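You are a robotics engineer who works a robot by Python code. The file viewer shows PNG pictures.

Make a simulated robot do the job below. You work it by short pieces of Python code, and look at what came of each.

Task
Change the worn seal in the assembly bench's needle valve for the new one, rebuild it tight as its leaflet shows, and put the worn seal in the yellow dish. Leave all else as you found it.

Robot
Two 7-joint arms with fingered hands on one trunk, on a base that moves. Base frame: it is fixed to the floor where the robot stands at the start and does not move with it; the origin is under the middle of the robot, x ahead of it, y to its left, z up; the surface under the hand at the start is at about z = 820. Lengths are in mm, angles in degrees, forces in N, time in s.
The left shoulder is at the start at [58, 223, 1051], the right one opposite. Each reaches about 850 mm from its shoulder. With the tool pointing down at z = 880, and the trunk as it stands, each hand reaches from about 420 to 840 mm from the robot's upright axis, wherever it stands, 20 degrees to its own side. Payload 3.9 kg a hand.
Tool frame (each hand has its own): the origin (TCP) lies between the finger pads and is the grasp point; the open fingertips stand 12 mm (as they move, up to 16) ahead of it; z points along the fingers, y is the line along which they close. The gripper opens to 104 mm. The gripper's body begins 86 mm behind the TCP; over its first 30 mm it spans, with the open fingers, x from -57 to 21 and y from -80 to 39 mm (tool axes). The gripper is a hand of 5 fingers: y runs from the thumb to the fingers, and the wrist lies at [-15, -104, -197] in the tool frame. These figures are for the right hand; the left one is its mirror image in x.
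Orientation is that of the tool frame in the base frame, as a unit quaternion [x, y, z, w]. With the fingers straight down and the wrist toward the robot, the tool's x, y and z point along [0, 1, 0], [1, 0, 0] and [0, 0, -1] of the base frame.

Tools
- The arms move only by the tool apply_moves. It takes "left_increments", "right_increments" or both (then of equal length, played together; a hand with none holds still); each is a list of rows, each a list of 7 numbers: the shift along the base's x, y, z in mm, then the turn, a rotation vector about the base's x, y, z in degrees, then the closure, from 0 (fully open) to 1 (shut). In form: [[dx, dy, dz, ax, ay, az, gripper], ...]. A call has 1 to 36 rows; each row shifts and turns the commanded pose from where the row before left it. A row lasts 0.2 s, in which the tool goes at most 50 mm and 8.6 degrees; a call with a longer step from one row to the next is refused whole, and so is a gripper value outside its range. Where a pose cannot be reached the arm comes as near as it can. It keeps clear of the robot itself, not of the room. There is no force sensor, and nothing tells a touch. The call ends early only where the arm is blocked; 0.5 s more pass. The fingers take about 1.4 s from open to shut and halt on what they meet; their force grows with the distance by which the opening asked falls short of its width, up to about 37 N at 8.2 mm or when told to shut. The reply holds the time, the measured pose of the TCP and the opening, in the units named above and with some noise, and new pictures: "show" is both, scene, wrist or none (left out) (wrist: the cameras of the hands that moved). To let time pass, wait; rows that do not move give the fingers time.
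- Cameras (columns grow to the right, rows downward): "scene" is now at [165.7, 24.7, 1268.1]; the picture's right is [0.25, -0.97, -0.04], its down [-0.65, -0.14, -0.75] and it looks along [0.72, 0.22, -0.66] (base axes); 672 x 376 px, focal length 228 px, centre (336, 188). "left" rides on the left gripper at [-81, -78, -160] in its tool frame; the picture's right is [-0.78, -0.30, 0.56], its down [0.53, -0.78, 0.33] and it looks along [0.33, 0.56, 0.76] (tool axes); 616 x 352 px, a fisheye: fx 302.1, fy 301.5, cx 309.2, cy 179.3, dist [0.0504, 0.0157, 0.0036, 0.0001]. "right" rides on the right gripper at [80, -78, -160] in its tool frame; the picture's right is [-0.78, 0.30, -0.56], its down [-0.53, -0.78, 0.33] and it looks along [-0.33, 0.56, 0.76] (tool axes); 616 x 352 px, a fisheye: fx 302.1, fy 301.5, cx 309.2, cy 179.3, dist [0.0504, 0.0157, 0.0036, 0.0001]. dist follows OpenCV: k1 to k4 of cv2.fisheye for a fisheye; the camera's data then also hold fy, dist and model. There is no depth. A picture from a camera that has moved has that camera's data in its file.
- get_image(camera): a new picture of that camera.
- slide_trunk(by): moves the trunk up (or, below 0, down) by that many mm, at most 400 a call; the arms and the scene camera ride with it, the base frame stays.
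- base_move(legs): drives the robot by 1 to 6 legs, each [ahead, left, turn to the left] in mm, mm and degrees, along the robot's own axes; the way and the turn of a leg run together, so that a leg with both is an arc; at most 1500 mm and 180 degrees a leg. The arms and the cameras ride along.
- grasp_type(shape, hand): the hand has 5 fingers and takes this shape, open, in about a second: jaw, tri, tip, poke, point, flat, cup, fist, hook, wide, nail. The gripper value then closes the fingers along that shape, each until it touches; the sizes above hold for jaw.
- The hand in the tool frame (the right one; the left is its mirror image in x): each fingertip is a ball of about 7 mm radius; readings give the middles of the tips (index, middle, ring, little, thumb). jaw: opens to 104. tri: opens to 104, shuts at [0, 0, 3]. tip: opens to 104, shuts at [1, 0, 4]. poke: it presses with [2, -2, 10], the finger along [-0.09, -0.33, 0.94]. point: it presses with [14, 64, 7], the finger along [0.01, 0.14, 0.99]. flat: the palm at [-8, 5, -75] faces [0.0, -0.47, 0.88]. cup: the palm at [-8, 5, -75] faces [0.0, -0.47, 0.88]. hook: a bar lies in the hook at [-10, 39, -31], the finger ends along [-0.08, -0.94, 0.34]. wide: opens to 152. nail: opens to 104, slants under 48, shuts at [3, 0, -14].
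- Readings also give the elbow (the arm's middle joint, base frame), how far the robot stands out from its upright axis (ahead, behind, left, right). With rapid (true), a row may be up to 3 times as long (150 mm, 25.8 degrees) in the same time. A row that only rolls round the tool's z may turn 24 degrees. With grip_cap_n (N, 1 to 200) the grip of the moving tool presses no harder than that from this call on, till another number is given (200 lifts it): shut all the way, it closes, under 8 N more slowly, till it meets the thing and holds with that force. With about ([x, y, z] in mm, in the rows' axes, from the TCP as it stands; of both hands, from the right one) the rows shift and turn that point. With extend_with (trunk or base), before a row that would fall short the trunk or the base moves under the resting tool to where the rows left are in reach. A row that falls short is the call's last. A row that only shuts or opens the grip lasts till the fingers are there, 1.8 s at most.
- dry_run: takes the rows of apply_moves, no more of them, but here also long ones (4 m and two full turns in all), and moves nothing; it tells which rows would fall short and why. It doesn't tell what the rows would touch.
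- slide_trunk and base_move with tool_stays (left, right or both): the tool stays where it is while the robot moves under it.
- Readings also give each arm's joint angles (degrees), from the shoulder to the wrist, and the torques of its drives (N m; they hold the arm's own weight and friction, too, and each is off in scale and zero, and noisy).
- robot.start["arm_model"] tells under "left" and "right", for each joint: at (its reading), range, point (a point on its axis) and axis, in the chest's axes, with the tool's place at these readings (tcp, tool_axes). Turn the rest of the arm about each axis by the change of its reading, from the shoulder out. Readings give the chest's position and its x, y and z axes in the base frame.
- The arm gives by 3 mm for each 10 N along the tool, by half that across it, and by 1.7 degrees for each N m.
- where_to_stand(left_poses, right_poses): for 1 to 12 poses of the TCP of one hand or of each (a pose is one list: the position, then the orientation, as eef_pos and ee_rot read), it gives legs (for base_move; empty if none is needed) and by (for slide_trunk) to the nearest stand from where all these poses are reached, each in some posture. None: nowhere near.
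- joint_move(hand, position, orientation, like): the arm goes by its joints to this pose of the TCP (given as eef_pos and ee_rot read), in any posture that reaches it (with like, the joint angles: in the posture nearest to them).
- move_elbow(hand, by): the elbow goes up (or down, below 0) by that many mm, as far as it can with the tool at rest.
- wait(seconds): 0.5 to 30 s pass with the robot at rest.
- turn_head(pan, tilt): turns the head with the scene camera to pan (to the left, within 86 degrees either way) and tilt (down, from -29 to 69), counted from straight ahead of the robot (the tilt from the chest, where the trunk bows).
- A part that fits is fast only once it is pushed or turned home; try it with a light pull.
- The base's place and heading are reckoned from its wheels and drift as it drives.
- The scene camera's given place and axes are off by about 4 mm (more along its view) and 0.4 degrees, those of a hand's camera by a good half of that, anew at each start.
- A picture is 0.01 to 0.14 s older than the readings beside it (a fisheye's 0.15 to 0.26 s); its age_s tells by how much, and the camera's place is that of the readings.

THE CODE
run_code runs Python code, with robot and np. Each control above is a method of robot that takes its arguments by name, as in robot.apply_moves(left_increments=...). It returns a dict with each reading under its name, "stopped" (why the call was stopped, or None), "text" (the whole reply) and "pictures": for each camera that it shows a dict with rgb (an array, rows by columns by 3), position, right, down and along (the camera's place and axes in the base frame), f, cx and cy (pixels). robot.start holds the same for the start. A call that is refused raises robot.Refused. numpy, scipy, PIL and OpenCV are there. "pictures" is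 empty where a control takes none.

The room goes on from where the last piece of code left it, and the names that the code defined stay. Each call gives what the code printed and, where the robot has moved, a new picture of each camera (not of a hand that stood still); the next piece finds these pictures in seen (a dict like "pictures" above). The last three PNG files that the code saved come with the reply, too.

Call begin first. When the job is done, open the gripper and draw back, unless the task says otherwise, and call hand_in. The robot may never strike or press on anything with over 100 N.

Request:
begin()

```text
The code runs in /workdir/runs/start0.
clock: 0.0
left_eef_pos: [499.5, 363.9, 1044.2]
left_ee_rot: [0.707, 0.707, -0.001, 0.0]
left_grip_width: 103.7
left_shape: jaw
left_fingertips: [[-5.9, 58.2, 3.6], [10.9, 59.2, 3.3], [27.8, 60.4, 0.2], [42.9, 57.9, -18.5], [0.3, -59.3, 2.4]]
left_joint angles: [77.6, 51.7, -16.7, 104.9, 61.1, -115.3, 24.4]
left_joint torques: [10.59, 3.33, 2.75, 1.02, -0.22, 0.82, 0.0]
left_elbow: [260.7, 478.1, 991.1]
right_eef_pos: [433.9, -46.2, 1028.7]
right_ee_rot: [0.707, 0.707, -0.002, 0.0]
right_grip_width: 103.5
right_shape: jaw
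right_fingertips: [[6.1, 57.8, 2.2], [-11.3, 59.6, 4.1], [-28.5, 58.8, -0.1], [-42.5, 56.6, -19.4], [-0.3, -59.0, 2.5]]
right_joint angles: [108.8, 23.7, -64.0, 117.7, -107.5, 113.1, -95.5]
right_joint torques: [16.97, 0.89, 4.85, -1.37, -0.64, -0.02, 0.12]
right_elbow: [358.7, -336.2, 1107.5]
trunk travel left (down, up): [-175.0, 216.0]
robot x, y, heading: [-2.5, -2.5, 0.2]
stands out: [575.0, 424.0, 556.0, 408.0]
chest position: [20.5, 2.0, 1056.6]
chest axes: [[0.9857, -0.0002, -0.1685], [0.0, 1.0, -0.0013], [0.1685, 0.0013, 0.9857]]
head pan, tilt: [14.8, 32.0]
at 0 s; pictures: scene, right, left
```

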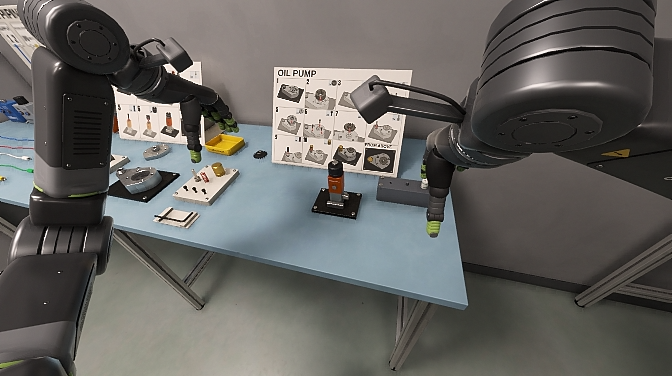

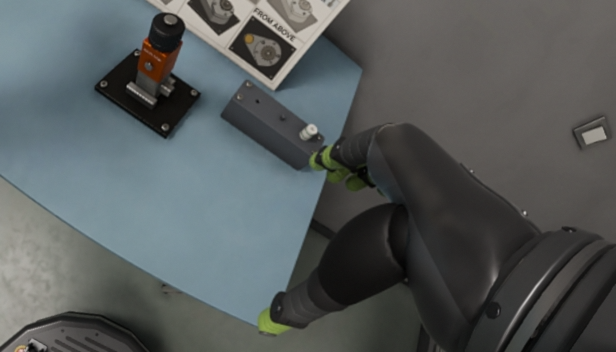

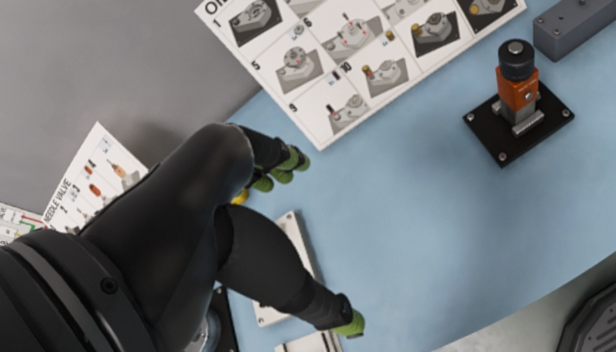

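```python
import time
from PIL import Image
import cv2
print(robot.start.keys())
print(robot.start['arm_model'])
for k,v in robot.start['pictures'].items():
    print(k,{a:b for a,b in v.items() if a!='rgb'})
def save(p,name,scale=2,box=None):
    im=Image.fromarray(p['rgb'] if isinstance(p,dict) else p)
    if box: im=im.crop(box)
    im=im.resize((int(im.width*scale),int(im.height*scale)),Image.LANCZOS)
    im.save(name)
save(robot.start['pictures']['scene'],'a.png',2.5)
print([m for m in dir(robot) if not m.startswith('_')])
```

```text
dict_keys(['stopped', 'text', 'clock', 'left_eef_pos', 'left_ee_rot', 'left_grip_width', 'left_shape', 'left_fingertips', 'left_joint angles', 'left_joint torques', 'left_elbow', 'right_eef_pos', 'right_ee_rot', 'right_grip_width', 'right_shape', 'right_fingertips', 'right_joint angles', 'right_joint torques', 'right_elbow', 'trunk travel left (down, up)', 'robot x, y, heading', 'stands out', 'chest position', 'chest axes', 'head pan, tilt', 'pictures', 'arm_model'])
{'left': {'at': [77.64, 51.66, -16.7, 104.86, 61.1, -115.26, 24.38], 'range': [[-66.0, 170.0], [-23.0, 147.0], [-147.0, 147.0], [2.0, 144.0], [-164.0, 164.0], [-115.0, 115.0], [-172.0, 172.0]], 'point': [[37.8, 152.2, 0.6], [37.8, 221.7, 0.7], [97.4, 298.8, -12.2], [244.8, 475.2, -24.4], [283.2, 453.2, 64.0], [335.4, 376.2, 247.3], [375.5, 376.2, 209.7]], 'axis': [[0.0002, -1.0, -0.0013], [0.2121, -0.0012, 0.9772], [-0.606, -0.7847, 0.1306], [0.6734, -0.5934, -0.4409], [-0.2538, 0.3745, -0.8918], [-0.2825, -0.9105, -0.302], [-0.7283, -0.0013, 0.6852]], 'slides': [False, False, False, False, False, False, False], 'tcp': [471.8, 361.5, 70.6], 'tool_axes': [[-0.0004, 1.0, 0.0014], [0.9856, 0.0002, 0.1693], [0.1693, 0.0015, -0.9856]]}, 'right': {'at': [108.77, 23.67, -63.98,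 117.7, -107.53, 113.13, -95.48], 'range': [[-66.0, 170.0], [-23.0, 147.0], [-147.0, 147.0], [2.0, 144.0], [-164.0, 164.0], [-115.0, 115.0], [-172.0, 172.0]], 'point': [[37.9, -154.9, 0.2], [37.9, -224.4, 0.1], [123.1, -263.9, 29.2], [325.8, -339.5, 107.7], [321.1, -250.5, 150.2], [274.5, -62.4, 219.0], [314.6, -62.3, 181.3]], 'axis': [[0.0002, -1.0, -0.0013], [0.3236, 0.0013, -0.9462], [0.8667, -0.4017, 0.2958], [-0.4574, -0.4029, 0.7928], [-0.2264, 0.9149, 0.3344], [-0.6823, 0.096, -0.7247], [0.7281, 0.0012, -0.6854]], 'slides': [False, False, False, False, False, False, False], 'tcp': [410.8, -47.1, 42.2], 'tool_axes': [[-0.0005, 1.0, 0.0013], [0.9856, 0.0002, 0.169], [0.169, 0.0014, -0.9856]]}}
scene {'position': array([ 165.7,   24.7, 1268.1]), 'right': array([ 0.251 , -0.9671, -0.0417]), 'down': array([-0.6478, -0.1358, -0.7496]), 'along': array([ 0.7193,  0.2151, -0.6606]), 'f': 227.6, 'cx': 336.0, 'cy': 188.0, 'age_s': 0.022}
right {'position': array([ 355.3,   36.3, 1188.5]), 'right': array([ 0.2971, -0.7752,  0.5575]), 'down': array([-0.7775, -0.5354, -0.3301]), 'along': array([ 0.5543, -0.3354, -0.7617]), 'f': 302.1, 'cx': 309.2, 'cy': 179.3, 'fy': 301.5, 'dist': array([0.0504, 0.0157, 0.0036, 0.0001]), 'model': 'fisheye', 'age_s': 0.181}
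left {'position': array([ 422.1,  284.4, 1203.6]), 'right': array([-0.297 , -0.777 , -0.5551]), 'down': array([-0.7779,  0.5339, -0.3312]), 'along': array([ 0.5538,  0.3335, -0.7629]), 'f': 302.1, 'cx': 309.2, 'cy': 179.3, 'fy': 301.5, 'dist': array([0.0504, 0.0157, 0.0036, 0.0001]), 'model': 'fisheye', 'age_s': 0.199}
['Refused', 'start']
at 0 s; pictures: a.png
```

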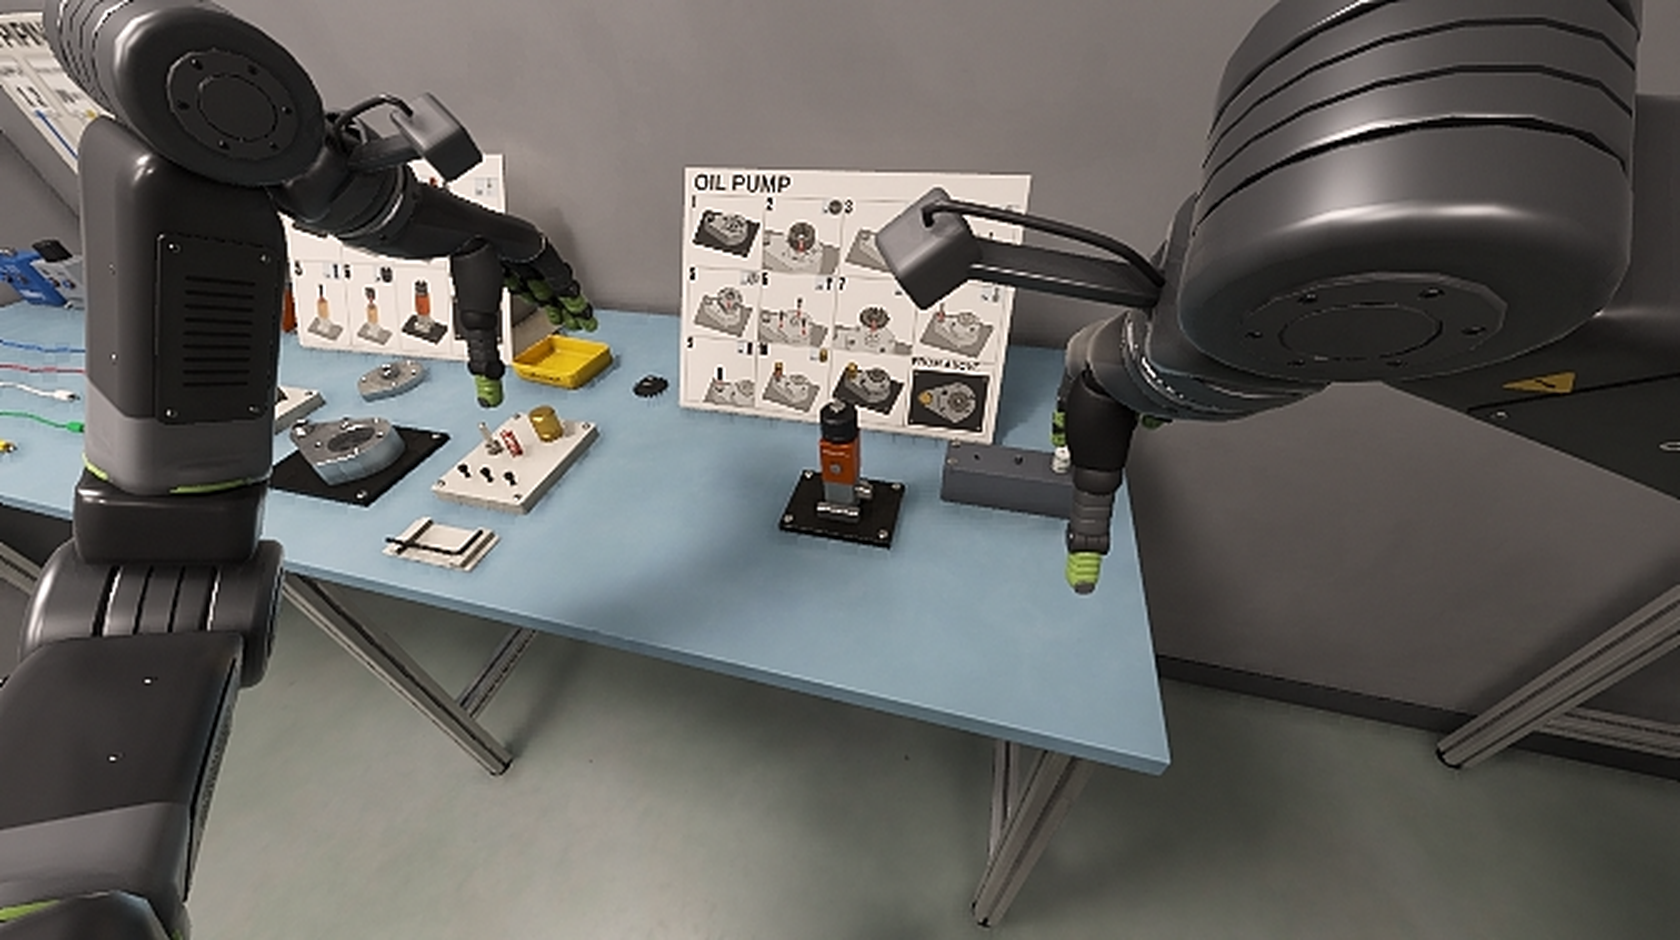

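```python
from scipy.spatial.transform import Rotation as Rot
np.set_printoptions(precision=1,suppress=True,linewidth=160)
def ray(p,u,v):
    f=p['f']; fy=p.get('fy',f)
    x=(u-p['cx'])/f; y=(v-p['cy'])/fy
    if p.get('model')=='fisheye':
        td=np.hypot(x,y); k=p['dist']; t=td
        for i in range(20):
            t=td/(1+k[0]*t**2+k[1]*t**4+k[2]*t**6+k[3]*t**8)
        s=np.sin(t)/td if td>1e-9 else 1
        d=np.array([x*s,y*s,np.cos(t)])
    else: d=np.array([x,y,1.])
    w=d[0]*np.array(p['right'])+d[1]*np.array(p['down'])+d[2]*np.array(p['along'])
    return w/np.linalg.norm(w)
def onz(p,u,v,z=820):
    d=ray(p,u,v); o=np.array(p['position']); return o+d*(z-o[2])/d[2]
def proj(p,P):
    P=np.asarray(P,float)
    q=P-np.array(p['position'])
    x=q@np.array(p['right']); y=q@np.array(p['down']); z=q@np.array(p['along'])
    f=p['f']; fy=p.get('fy',f)
    if p.get('model')=='fisheye':
        r=np.hypot(x,y); t=np.arctan2(r,z); k=p['dist']
        td=t*(1+k[0]*t**2+k[1]*t**4+k[2]*t**6+k[3]*t**8)
        s=td/np.maximum(r,1e-9)
        return np.stack([p['cx']+f*x*s,p['cy']+fy*y*s],-1)
    return np.stack([p['cx']+f*x/z,p['cy']+fy*y/z],-1)
def tri(obs):
    A=np.zeros((3,3));b=np.zeros(3)
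    for p,u,v in obs:
        d=ray(p,u,v); M=np.eye(3)-np.outer(d,d); A+=M; b+=M@np.array(p['position'])
    X=np.linalg.solve(A,b)
    res=[np.linalg.norm(np.cross(X-np.array(p['position']),ray(p,u,v))) for p,u,v in obs]
    return X,np.array(res)
S0=robot.start['pictures']['scene'];L0=robot.start['pictures']['left'];R0=robot.start['pictures']['right']
for n,(u,v) in dict(plateFL=(780,528),plateFR=(890,547),plateBR=(906,487),holderFL=(941,500),dish=(560,375),leafL=(300,347),leafR=(510,365),pumpL=(680,408),pumpR=(992,444),tcorner=(1170,762),tfront=(300,563),tback=(600,310)).items():
    print(n,onz(S0,u/2.5,v/2.5))
print(tri([(S0,839/2.5,405/2.5),(L0,515,47),(R0,169,19)]))
print(tri([(S0,1061/2.5,452/2.5),(R0,311,129)]))
```

```text
plateFL [549.1 210.2 820. ]
plateFR [548.2  90.1 820. ]
plateBR [640.7  89.1 820. ]
holderFL [627.8  47.7 820. ]
dish [778.3 645.8 820. ]
leafL [ 772.1 1159.4  820. ]
leafR [789.4 745.4 820. ]
pumpL [734.  421.2 820. ]
pumpR [739.2  -1.3 820. ]
tcorner [ 388.8 -149.4  820. ]
tfront [391.8 694.1 820. ]
tback [990.5 710.2 820. ]
(array([587.6, 146.8, 962.1]), array([1.5, 1.2, 1.6]))
(array([628.5, -62.4, 908. ]), array([1.1, 1.1]))
at 0 s; pictures: none, as the robot has not moved
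```

```python
r=robot.turn_head(pan=75,tilt=50); save(r['pictures']['scene'],'a.png',2)
r=robot.turn_head(pan=-60,tilt=40); save(r['pictures']['scene'],'b.png',2)
r=robot.turn_head(pan=0,tilt=65); save(r['pictures']['scene'],'c.png',2)
print(r['text'])
```

```text
clock: 6.0
left_eef_pos: [499.3, 364.0, 1044.3]
left_ee_rot: [0.707, 0.707, -0.001, 0.0]
left_grip_width: 103.7
left_shape: jaw
left_fingertips: [[-5.9, 58.2, 3.6], [10.9, 59.2, 3.3], [27.8, 60.4, 0.2], [42.9, 57.9, -18.5], [0.3, -59.3, 2.4]]
left_joint angles: [77.6, 51.7, -16.7, 104.8, 61.2, -115.3, 24.4]
left_joint torques: [10.53, 2.91, 2.85, 0.98, -0.2, 0.82, -0.01]
left_elbow: [258.6, 480.7, 989.3]
right_eef_pos: [434.2, -46.4, 1028.7]
right_ee_rot: [0.707, 0.707, -0.002, 0.0]
right_grip_width: 103.5
right_shape: jaw
right_fingertips: [[6.1, 57.8, 2.2], [-11.3, 59.6, 4.1], [-28.5, 58.8, -0.1], [-42.5, 56.6, -19.4], [-0.3, -59.0, 2.5]]
right_joint angles: [108.8, 23.7, -64.0, 117.6, -107.5, 113.1, -95.6]
right_joint torques: [16.49, 1.66, 5.2, -1.22, -0.62, -0.07, 0.14]
right_elbow: [358.7, -336.2, 1107.5]
trunk travel left (down, up): [-175.0, 216.0]
robot x, y, heading: [-2.5, -2.5, 0.2]
stands out: [575.0, 424.0, 556.0, 408.0]
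chest position: [20.4, 1.9, 1056.6]
chest axes: [[0.9857, -0.0002, -0.1685], [0.0, 1.0, -0.0013], [0.1685, 0.0012, 0.9857]]
head pan, tilt: [0.1, 65.1]
at 6 s; pictures: scene, a.png, b.png, c.png
```

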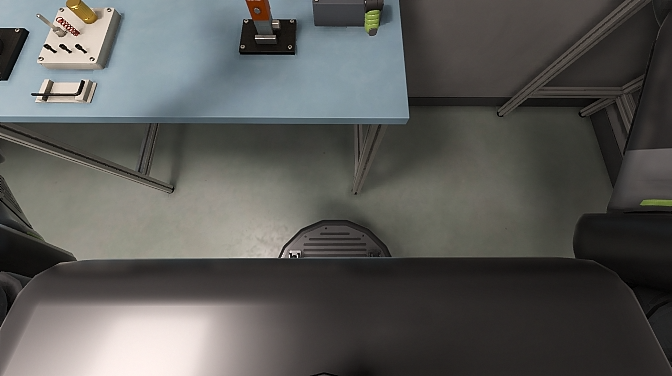

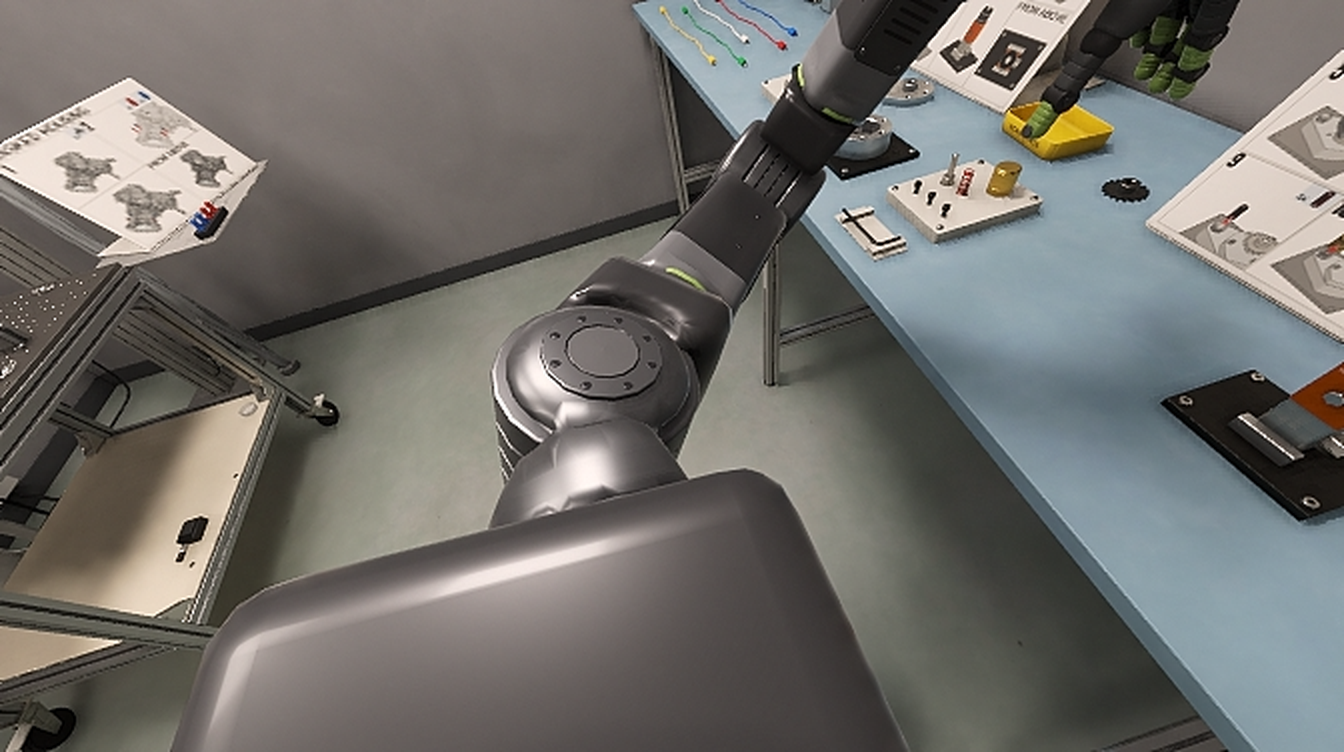

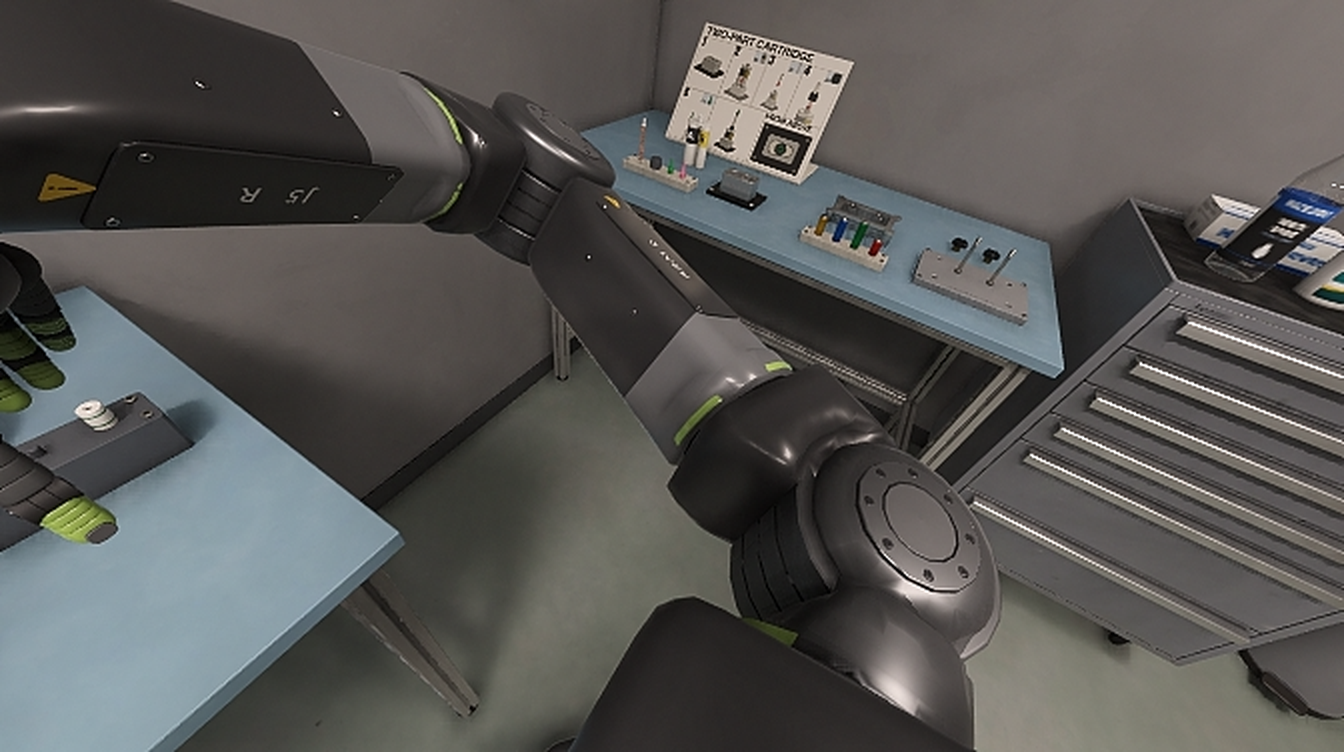

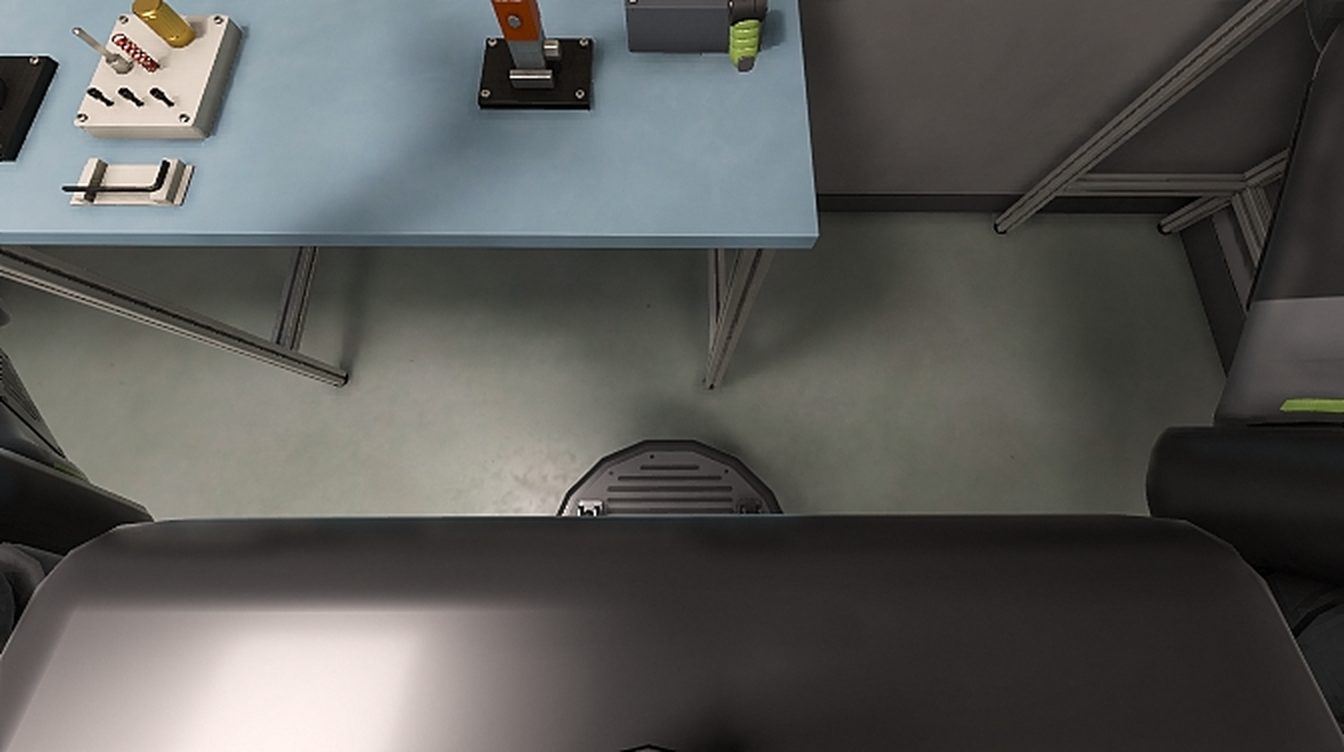

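```python
r=robot.turn_head(pan=85,tilt=35); p=r['pictures']['scene']; save(p,'a.png',2)
Sleft=p
print(p['position'],p['along'])
```

```text
[  86.3   90.4 1276.8] [-0.   0.8 -0.6]
at 8 s; pictures: scene, a.png
```

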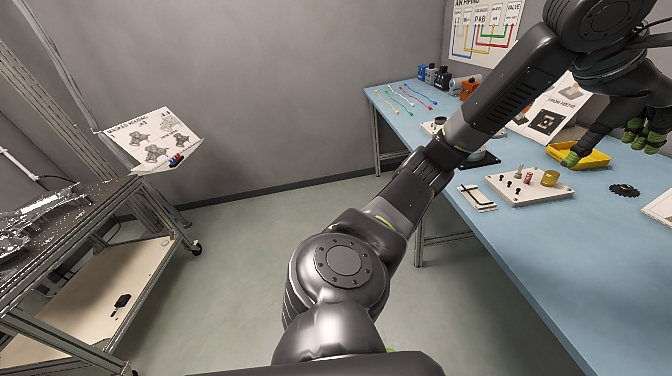

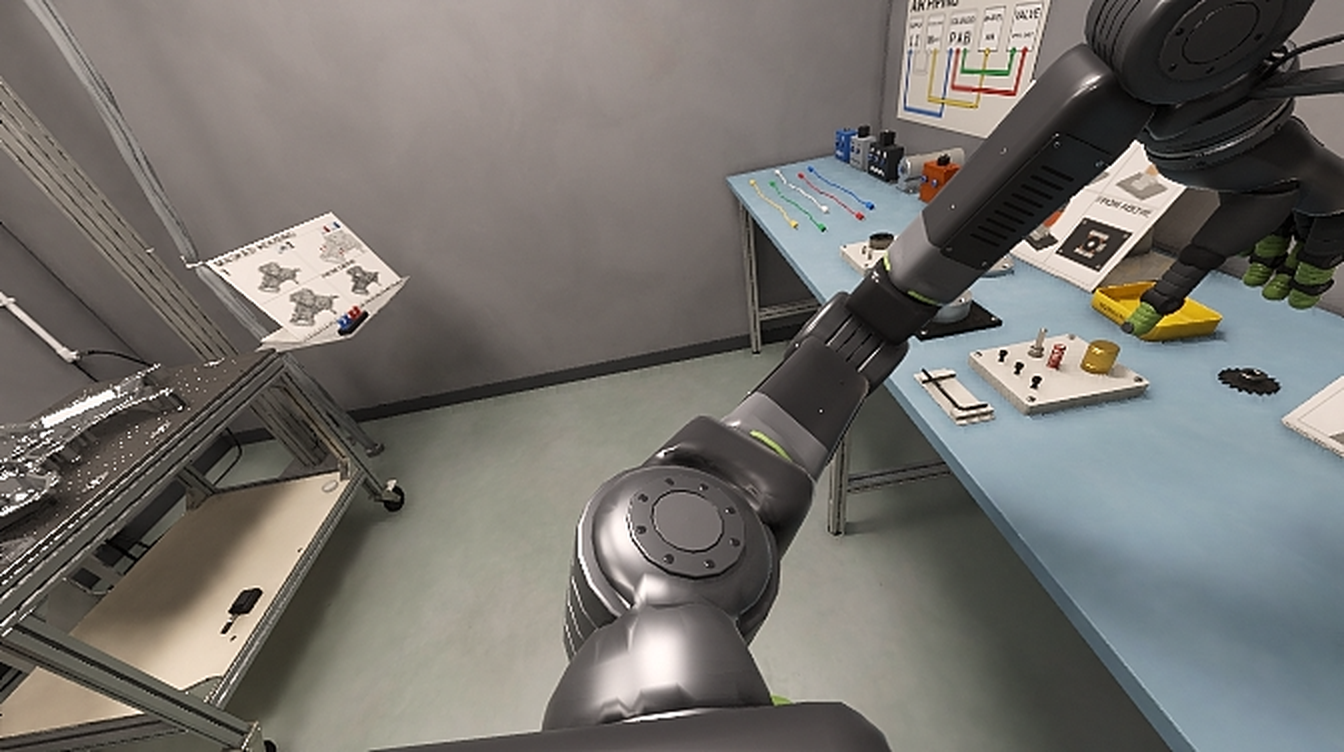

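```python
print(onz(Sleft,197,256,0),onz(Sleft,135,375,0),onz(Sleft,280,192,0),onz(Sleft,419,267,0),onz(Sleft,365,89,820))
for z in (800,900,1000): print(onz(Sleft,204,139,z),onz(Sleft,140,178,z))
```

```text
[-1129.6  1337.5     0. ] [-1143.7   587.7     0. ] [-538.3 2004.     0. ] [459.1 903.3   0. ] [ 414.5 1989.7  820. ]
[-765.9 1613.3  800. ] [-942.7 1184.6  800. ]
[-587.2 1293.9  900. ] [-726.9  955.1  900. ]
[-408.4  974.5 1000. ] [-511.1  725.6 1000. ]
at 8 s; pictures: none, as the robot has not moved
```

```python
robot.turn_head(pan=12,tilt=20)
r=robot.base_move(legs=[[0,750,0]]); print(r['text'])
p=r['pictures']['scene']; save(p,'a.png',2.5)
```

```text
clock: 14.4
left_eef_pos: [508.4, 1129.0, 1044.9]
left_ee_rot: [0.707, 0.707, -0.001, 0.0]
left_grip_width: 103.7
left_shape: jaw
left_fingertips: [[-5.9, 58.2, 3.6], [10.9, 59.2, 3.3], [27.8, 60.4, 0.2], [42.9, 57.9, -18.5], [0.3, -59.3, 2.4]]
left_joint angles: [77.8, 51.5, -16.8, 104.9, 61.1, -115.4, 24.5]
left_joint torques: [10.43, 3.64, 2.92, 0.66, -0.15, 0.89, -0.01]
left_elbow: [268.7, 1243.1, 991.0]
right_eef_pos: [444.9, 719.4, 1028.3]
right_ee_rot: [0.707, 0.707, -0.002, -0.001]
right_grip_width: 103.5
right_shape: jaw
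right_fingertips: [[6.1, 57.8, 2.2], [-11.3, 59.6, 4.1], [-28.5, 58.8, -0.1], [-42.5, 56.6, -19.4], [-0.3, -59.0, 2.5]]
right_joint angles: [108.7, 23.8, -64.0, 117.7, -107.5, 113.1, -95.6]
right_joint torques: [17.25, 0.35, 4.94, -1.37, -0.68, -0.06, 0.11]
right_elbow: [370.0, 428.1, 1106.3]
trunk travel left (down, up): [-175.0, 216.0]
robot x, y, heading: [7.0, 763.1, 0.0]
stands out: [575.0, 424.0, 555.0, 409.0]
chest position: [31.5, 765.3, 1057.0]
chest axes: [[0.9857, 0.0006, -0.1684], [-0.0007, 1.0, -0.0002], [0.1684, 0.0003, 0.9857]]
head pan, tilt: [12.1, 20.0]
at 14 s; pictures: scene, right, left, a.png
```

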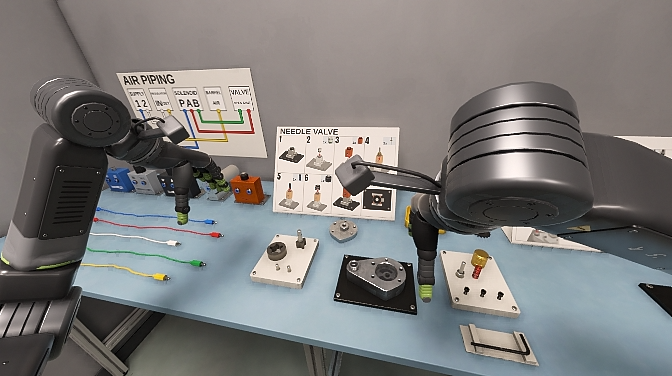

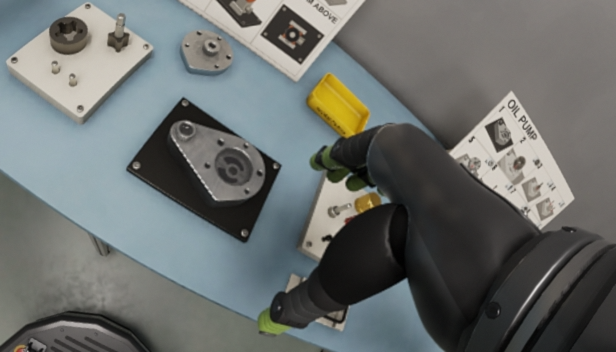

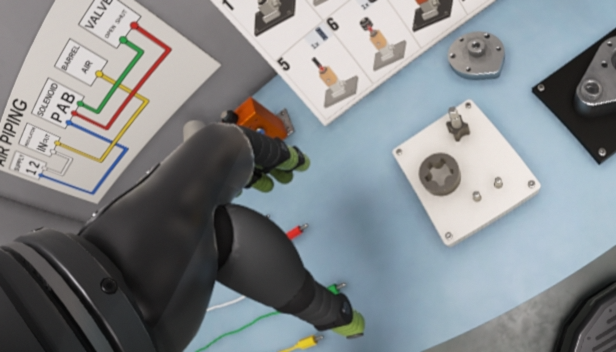

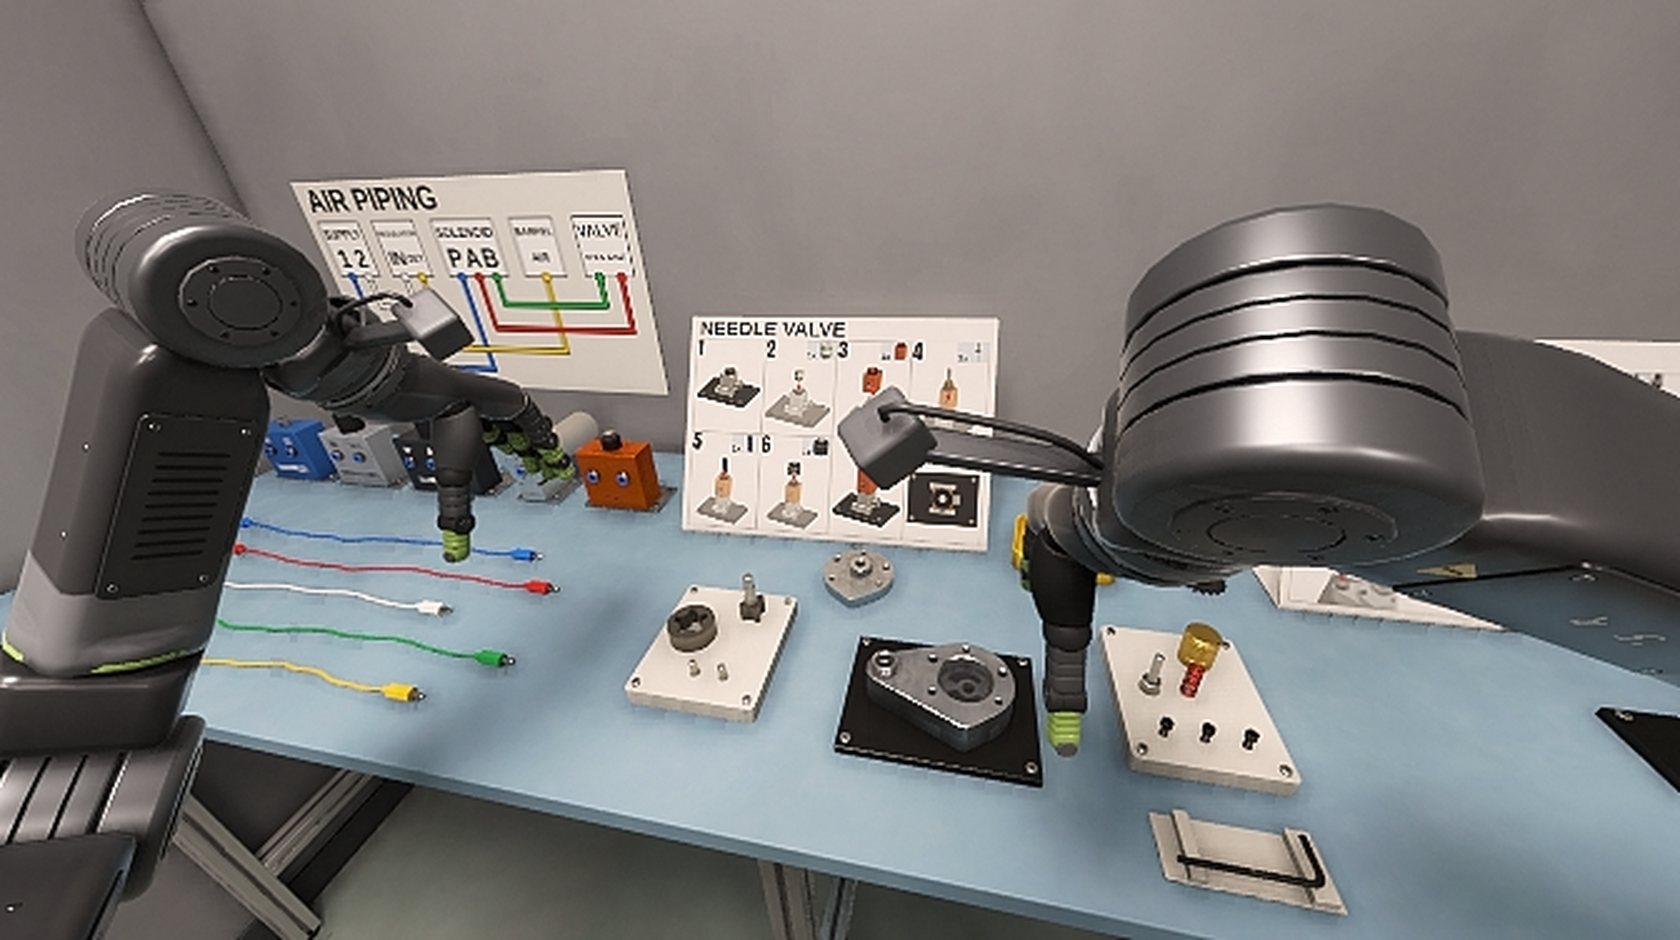

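```python
ST=dict(r); GR={'left':0.0,'right':0.0}
def upd(r):
    global ST
    ST=r; return r
def pose(h,r=None):
    r=r or ST
    return np.array(r[h+'_eef_pos'],float),Rot.from_quat(r[h+'_ee_rot'])
RD=Rot.from_matrix(np.array([[0,1,0],[1,0,0],[0,0,-1]],float).T)
def rows_to(h,P=None,R=None,g=None,step=30,astep=7,n=None,start=None):
    p0,R0=start or pose(h)
    P=p0 if P is None else np.array(P,float); R=R0 if R is None else R
    d=P-p0; rv=(R*R0.inv()).as_rotvec(degrees=True)
    n=n or int(max(1,np.ceil(np.linalg.norm(d)/step),np.ceil(np.linalg.norm(rv)/astep)))
    g=GR[h] if g is None else g
    return [list(map(float,np.r_[d/n,rv/n,g])) for i in range(n)]
def run(h,rows,show='none',**kw):
    for i in range(0,len(rows),36):
        last=i+36>=len(rows)
        a={h+'_increments':rows[i:i+36]}
        if last and show!='none': a['show']=show
        r=upd(robot.apply_moves(**a,**kw))
        GR[h]=rows[min(i+35,len(rows)-1)][6]
        if r['stopped']: print('STOPPED',r['stopped']); break
    return r
def go(h,P=None,R=None,g=None,step=30,astep=7,n=None,**kw):
    return run(h,rows_to(h,P,R,g,step,astep,n),**kw)
def stat(h):
    p,R=pose(h); print(h,p,'rv',(R*RD.inv()).as_rotvec(degrees=True),'w',ST[h+'_grip_width'],'q',ST[h+'_joint angles'],'tq',ST[h+'_joint torques'])
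def pic(c):
    r=robot.get_image(camera=c); return r['pictures'][c]
def Rz(a): return Rot.from_euler('z',a,degrees=True)
def Ry(a): return Rot.from_euler('y',a,degrees=True)
def Rx(a): return Rot.from_euler('x',a,degrees=True)
Rt=Ry(-45)*RD
print(Rt.as_matrix())
rows=rows_to('left',[690,1100,1010],Rt)
print(robot.dry_run(left_increments=rows)['text'])
```

```text
[[ 0.   0.7  0.7]
 [ 1.   0.   0. ]
 [ 0.   0.7 -0.7]]
every row is in reach
left fingertips at the last pose, as now bent (base frame): [[732.0, 1094.0, 1050.0], [734.0, 1111.0, 1050.0], [732.0, 1128.0, 1053.0], [716.0, 1143.0, 1065.0], [649.0, 1100.0, 968.0]]
at 14 s; pictures: scene
```

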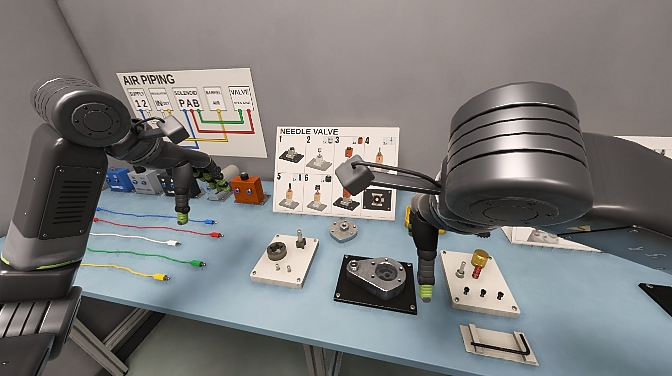

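```python
Sc=seen['scene']
for n,(u,v) in dict(bl=(682,530),br=(986,550)).items(): print(n,onz(Sc,u/2.5,v/2.5))
go('left',[680,1130,1010],Rt); stat('left')
robot.wait(seconds=0.5)
p=pic('left'); save(p,'a.png',2.5); Lf1=p
```

```text
bl [ 785.  1160.6  820. ]
br [807.3 737.8 820. ]
left [ 679.  1128.7 1011.2] rv [ -0.1 -44.6  -0.3] w 103.7 q [53.3, 48.7, -15.7, 102.6, 31.0, -51.3, 25.3] tq [11.87, 5.5, 3.66, 3.14, -0.4, 1.12, 0.05]
at 18 s; pictures: scene, left, a.png
```

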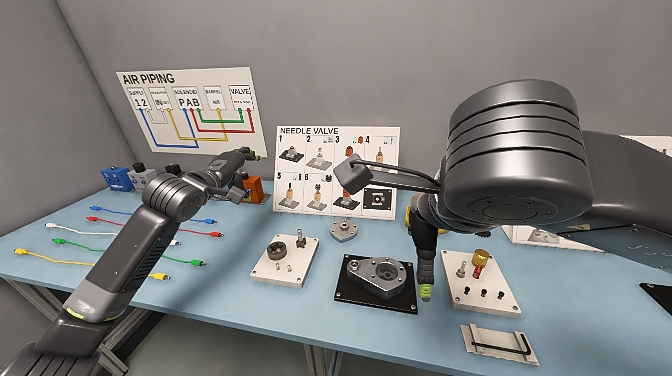

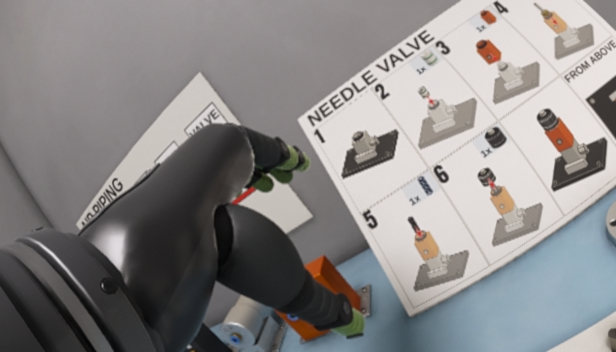

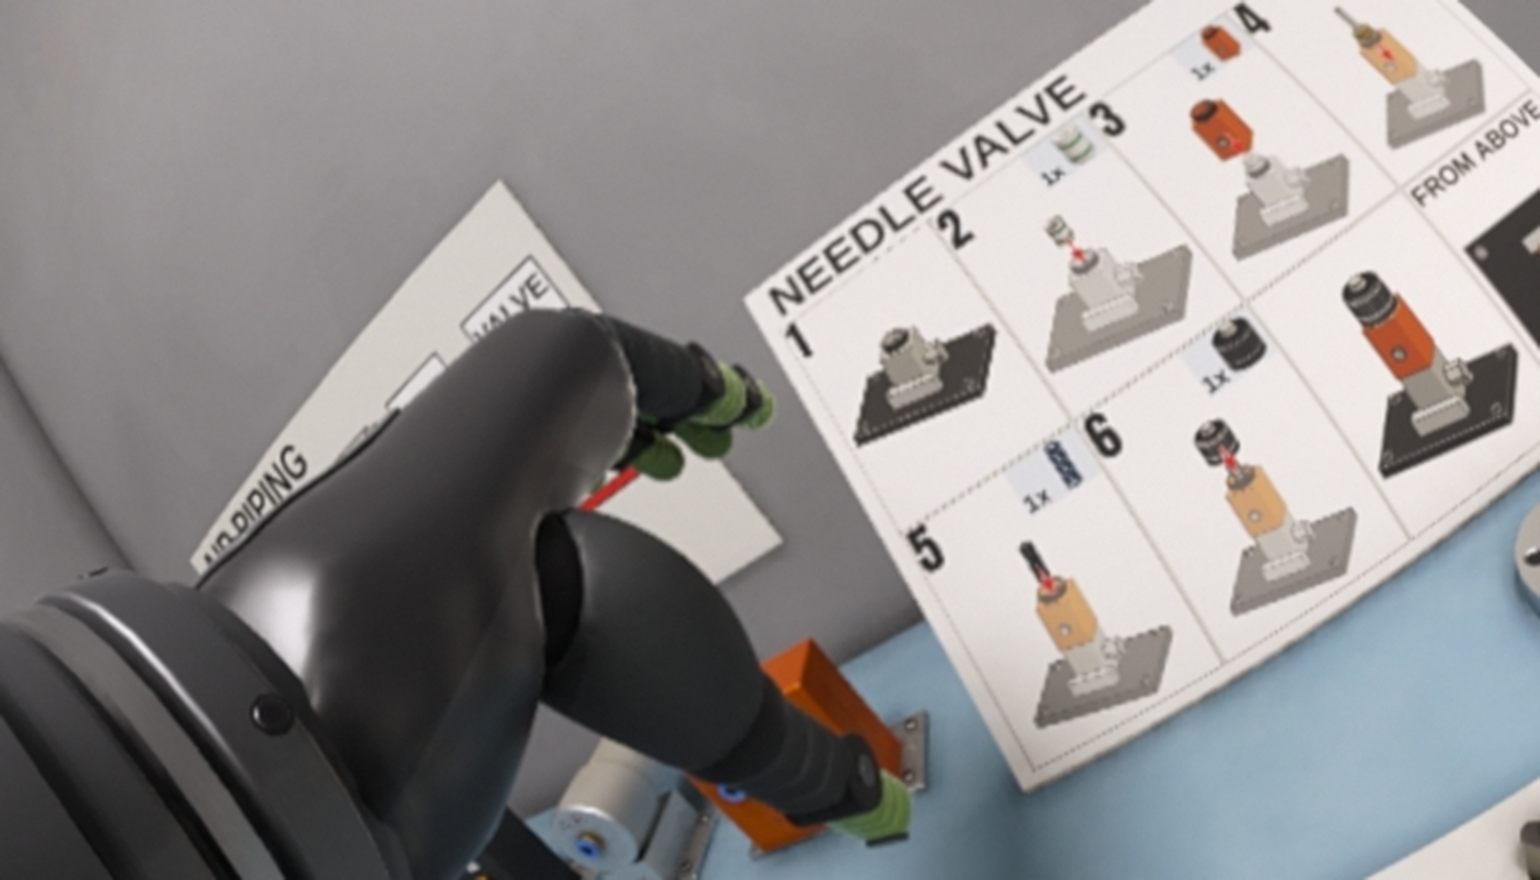

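```python
TL,e=tri([(Sc,694/2.5,317/2.5),(Lf1,745/2.5,297/2.5)]);print(TL,e)
BL,e=tri([(Sc,682/2.5,530/2.5),(Lf1,1027/2.5,792/2.5)]);print(BL,e)
```

```text
[ 924.5 1156.3 1085.7] [3.6 3.6]
[ 754.1 1140.1  845.9] [1.7 1.7]
at 18 s; pictures: none, as the robot has not moved
```

```python
go('left',[680,1010,1010],Rt); stat('left')
robot.wait(seconds=0.5)
p=pic('left'); save(p,'a.png',2.5); Lf2=p
```

```text
left [ 680.9 1009.7 1007.3] rv [  0.3 -45.3   0.2] w 103.7 q [56.9, 33.5, -23.3, 109.1, 11.9, -63.8, 33.3] tq [12.32, 3.48, 3.28, 3.23, -0.5, 1.2, 0.01]
at 20 s; pictures: scene, left, a.png
```

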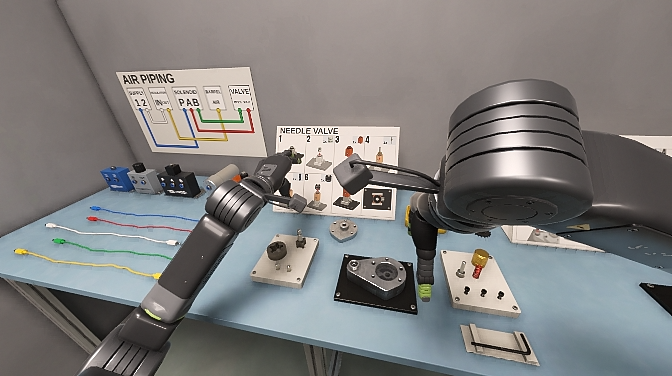

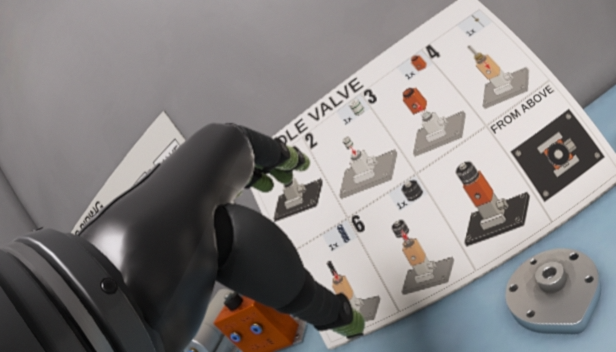

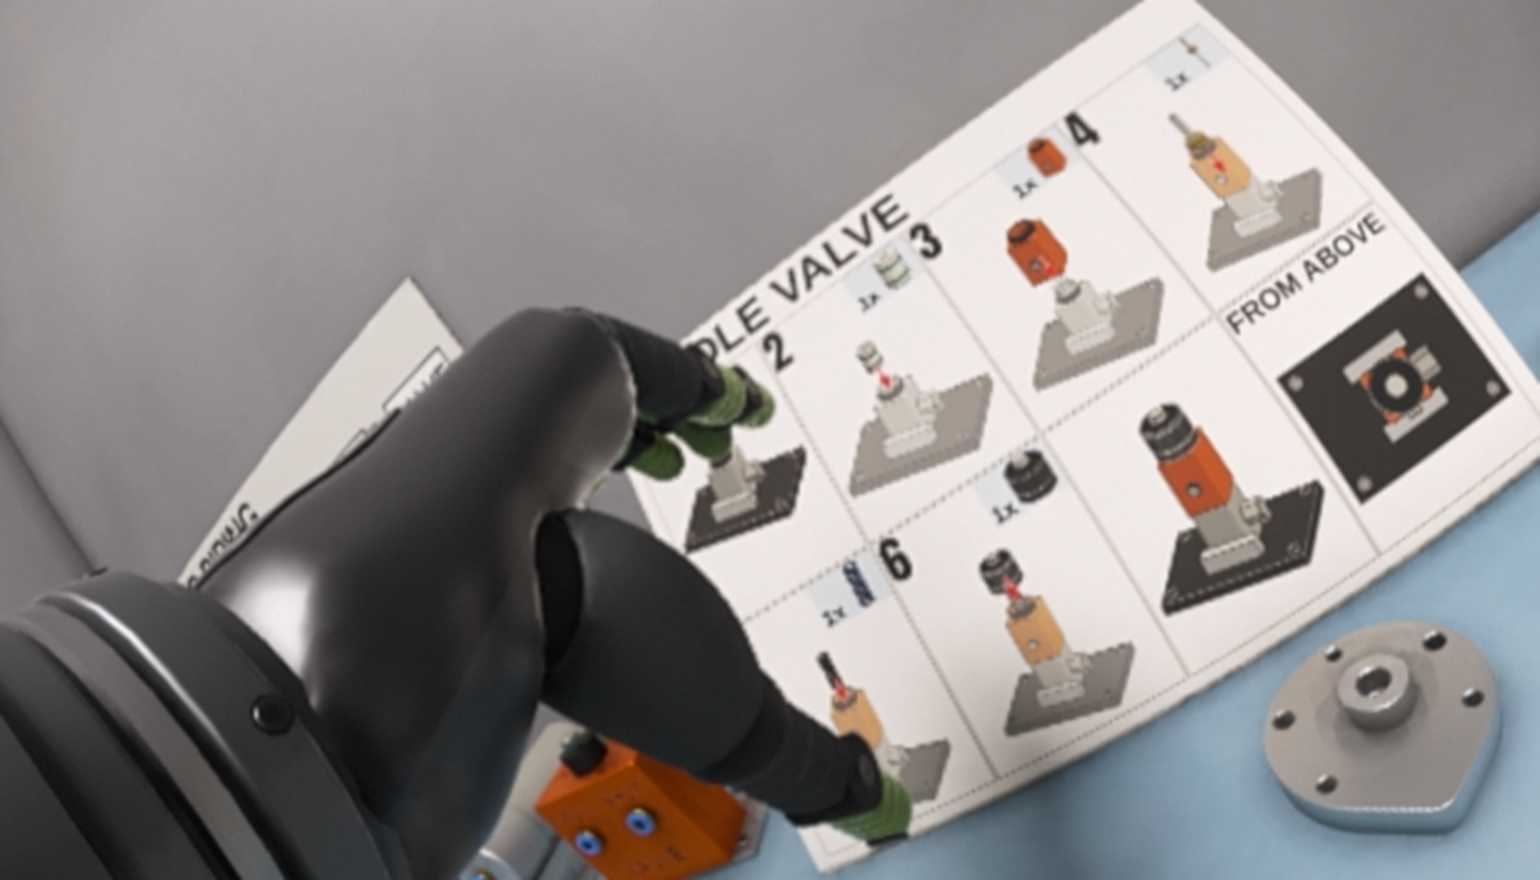

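```python
pts=[]
for a,b in [((1027,792),(824,872)),((1246,302),(1041,436)),((1222,662),(997,777)),((1400,189),(1216,316)),((1410,537),(1189,676)),((1106,120),(926,242)),((1250,20),(1081,130))]:
    X,e=tri([(Lf1,a[0]/2.5,a[1]/2.5),(Lf2,b[0]/2.5,b[1]/2.5)]);print(X,e);pts.append(X)
pts=np.array(pts); c=pts.mean(0); nrm=np.linalg.svd(pts-c)[2][2]; print(c,np.round(nrm*100))
```

```text
[ 784.8 1150.6  819.6] [0.3 0.3]
[856.1 944.2 944.3] [1. 1.]
[ 791.7 1042.   829.5] [0.5 0.5]
[861.7 843.5 944.1] [0.9 0.9]
[791.9 940.8 832.2] [0.9 0.9]
[ 920.   938.8 1046. ] [0.8 0.8]
[ 924.8  836.7 1046.7] [0.5 0.5]
[847.3 956.7 923.2] [-86.  -1.  51.]
at 20 s; pictures: none, as the robot has not moved
```

```python
def rect(p,O,U,V,w,h,s):
    # O origin top-left, U right, V down (unit), w,h mm, s px/mm
    a,b=np.meshgrid(np.arange(int(w*s))/s,np.arange(int(h*s))/s)
    P=np.array(O)+a[...,None]*np.array(U)+b[...,None]*np.array(V)
    uv=proj(p,P).astype(np.float32)
    return cv2.remap(p['rgb'],uv[...,0],uv[...,1],cv2.INTER_CUBIC)
def avgpic(c,n=4):
    ps=[pic(c) for i in range(n)]
    q=dict(ps[-1]); q['rgb']=np.mean([x['rgb'].astype(float) for x in ps],0).round().astype(np.uint8)
    for k in ('position','right','down','along'): q[k]=np.mean([x[k] for x in ps],0)
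    return q
Vd=np.array([-0.51,0,-0.86]); O=np.array([785,1155,820])-Vd*300
go('left',[800,1000,985],Rt); robot.wait(seconds=0.5); p=avgpic('left'); Lf3=p
save(rect(p,O+[0,-180,0],[0,-1,0],Vd,250,310,4),'b.png',1)
go('left',[800,1130,985],Rt); robot.wait(seconds=0.5); p=avgpic('left'); Lf4=p
save(rect(p,O,[0,-1,0],Vd,310,310,4),'a.png',1)
```

```text
at 24 s; pictures: scene, left, b.png, a.png
```

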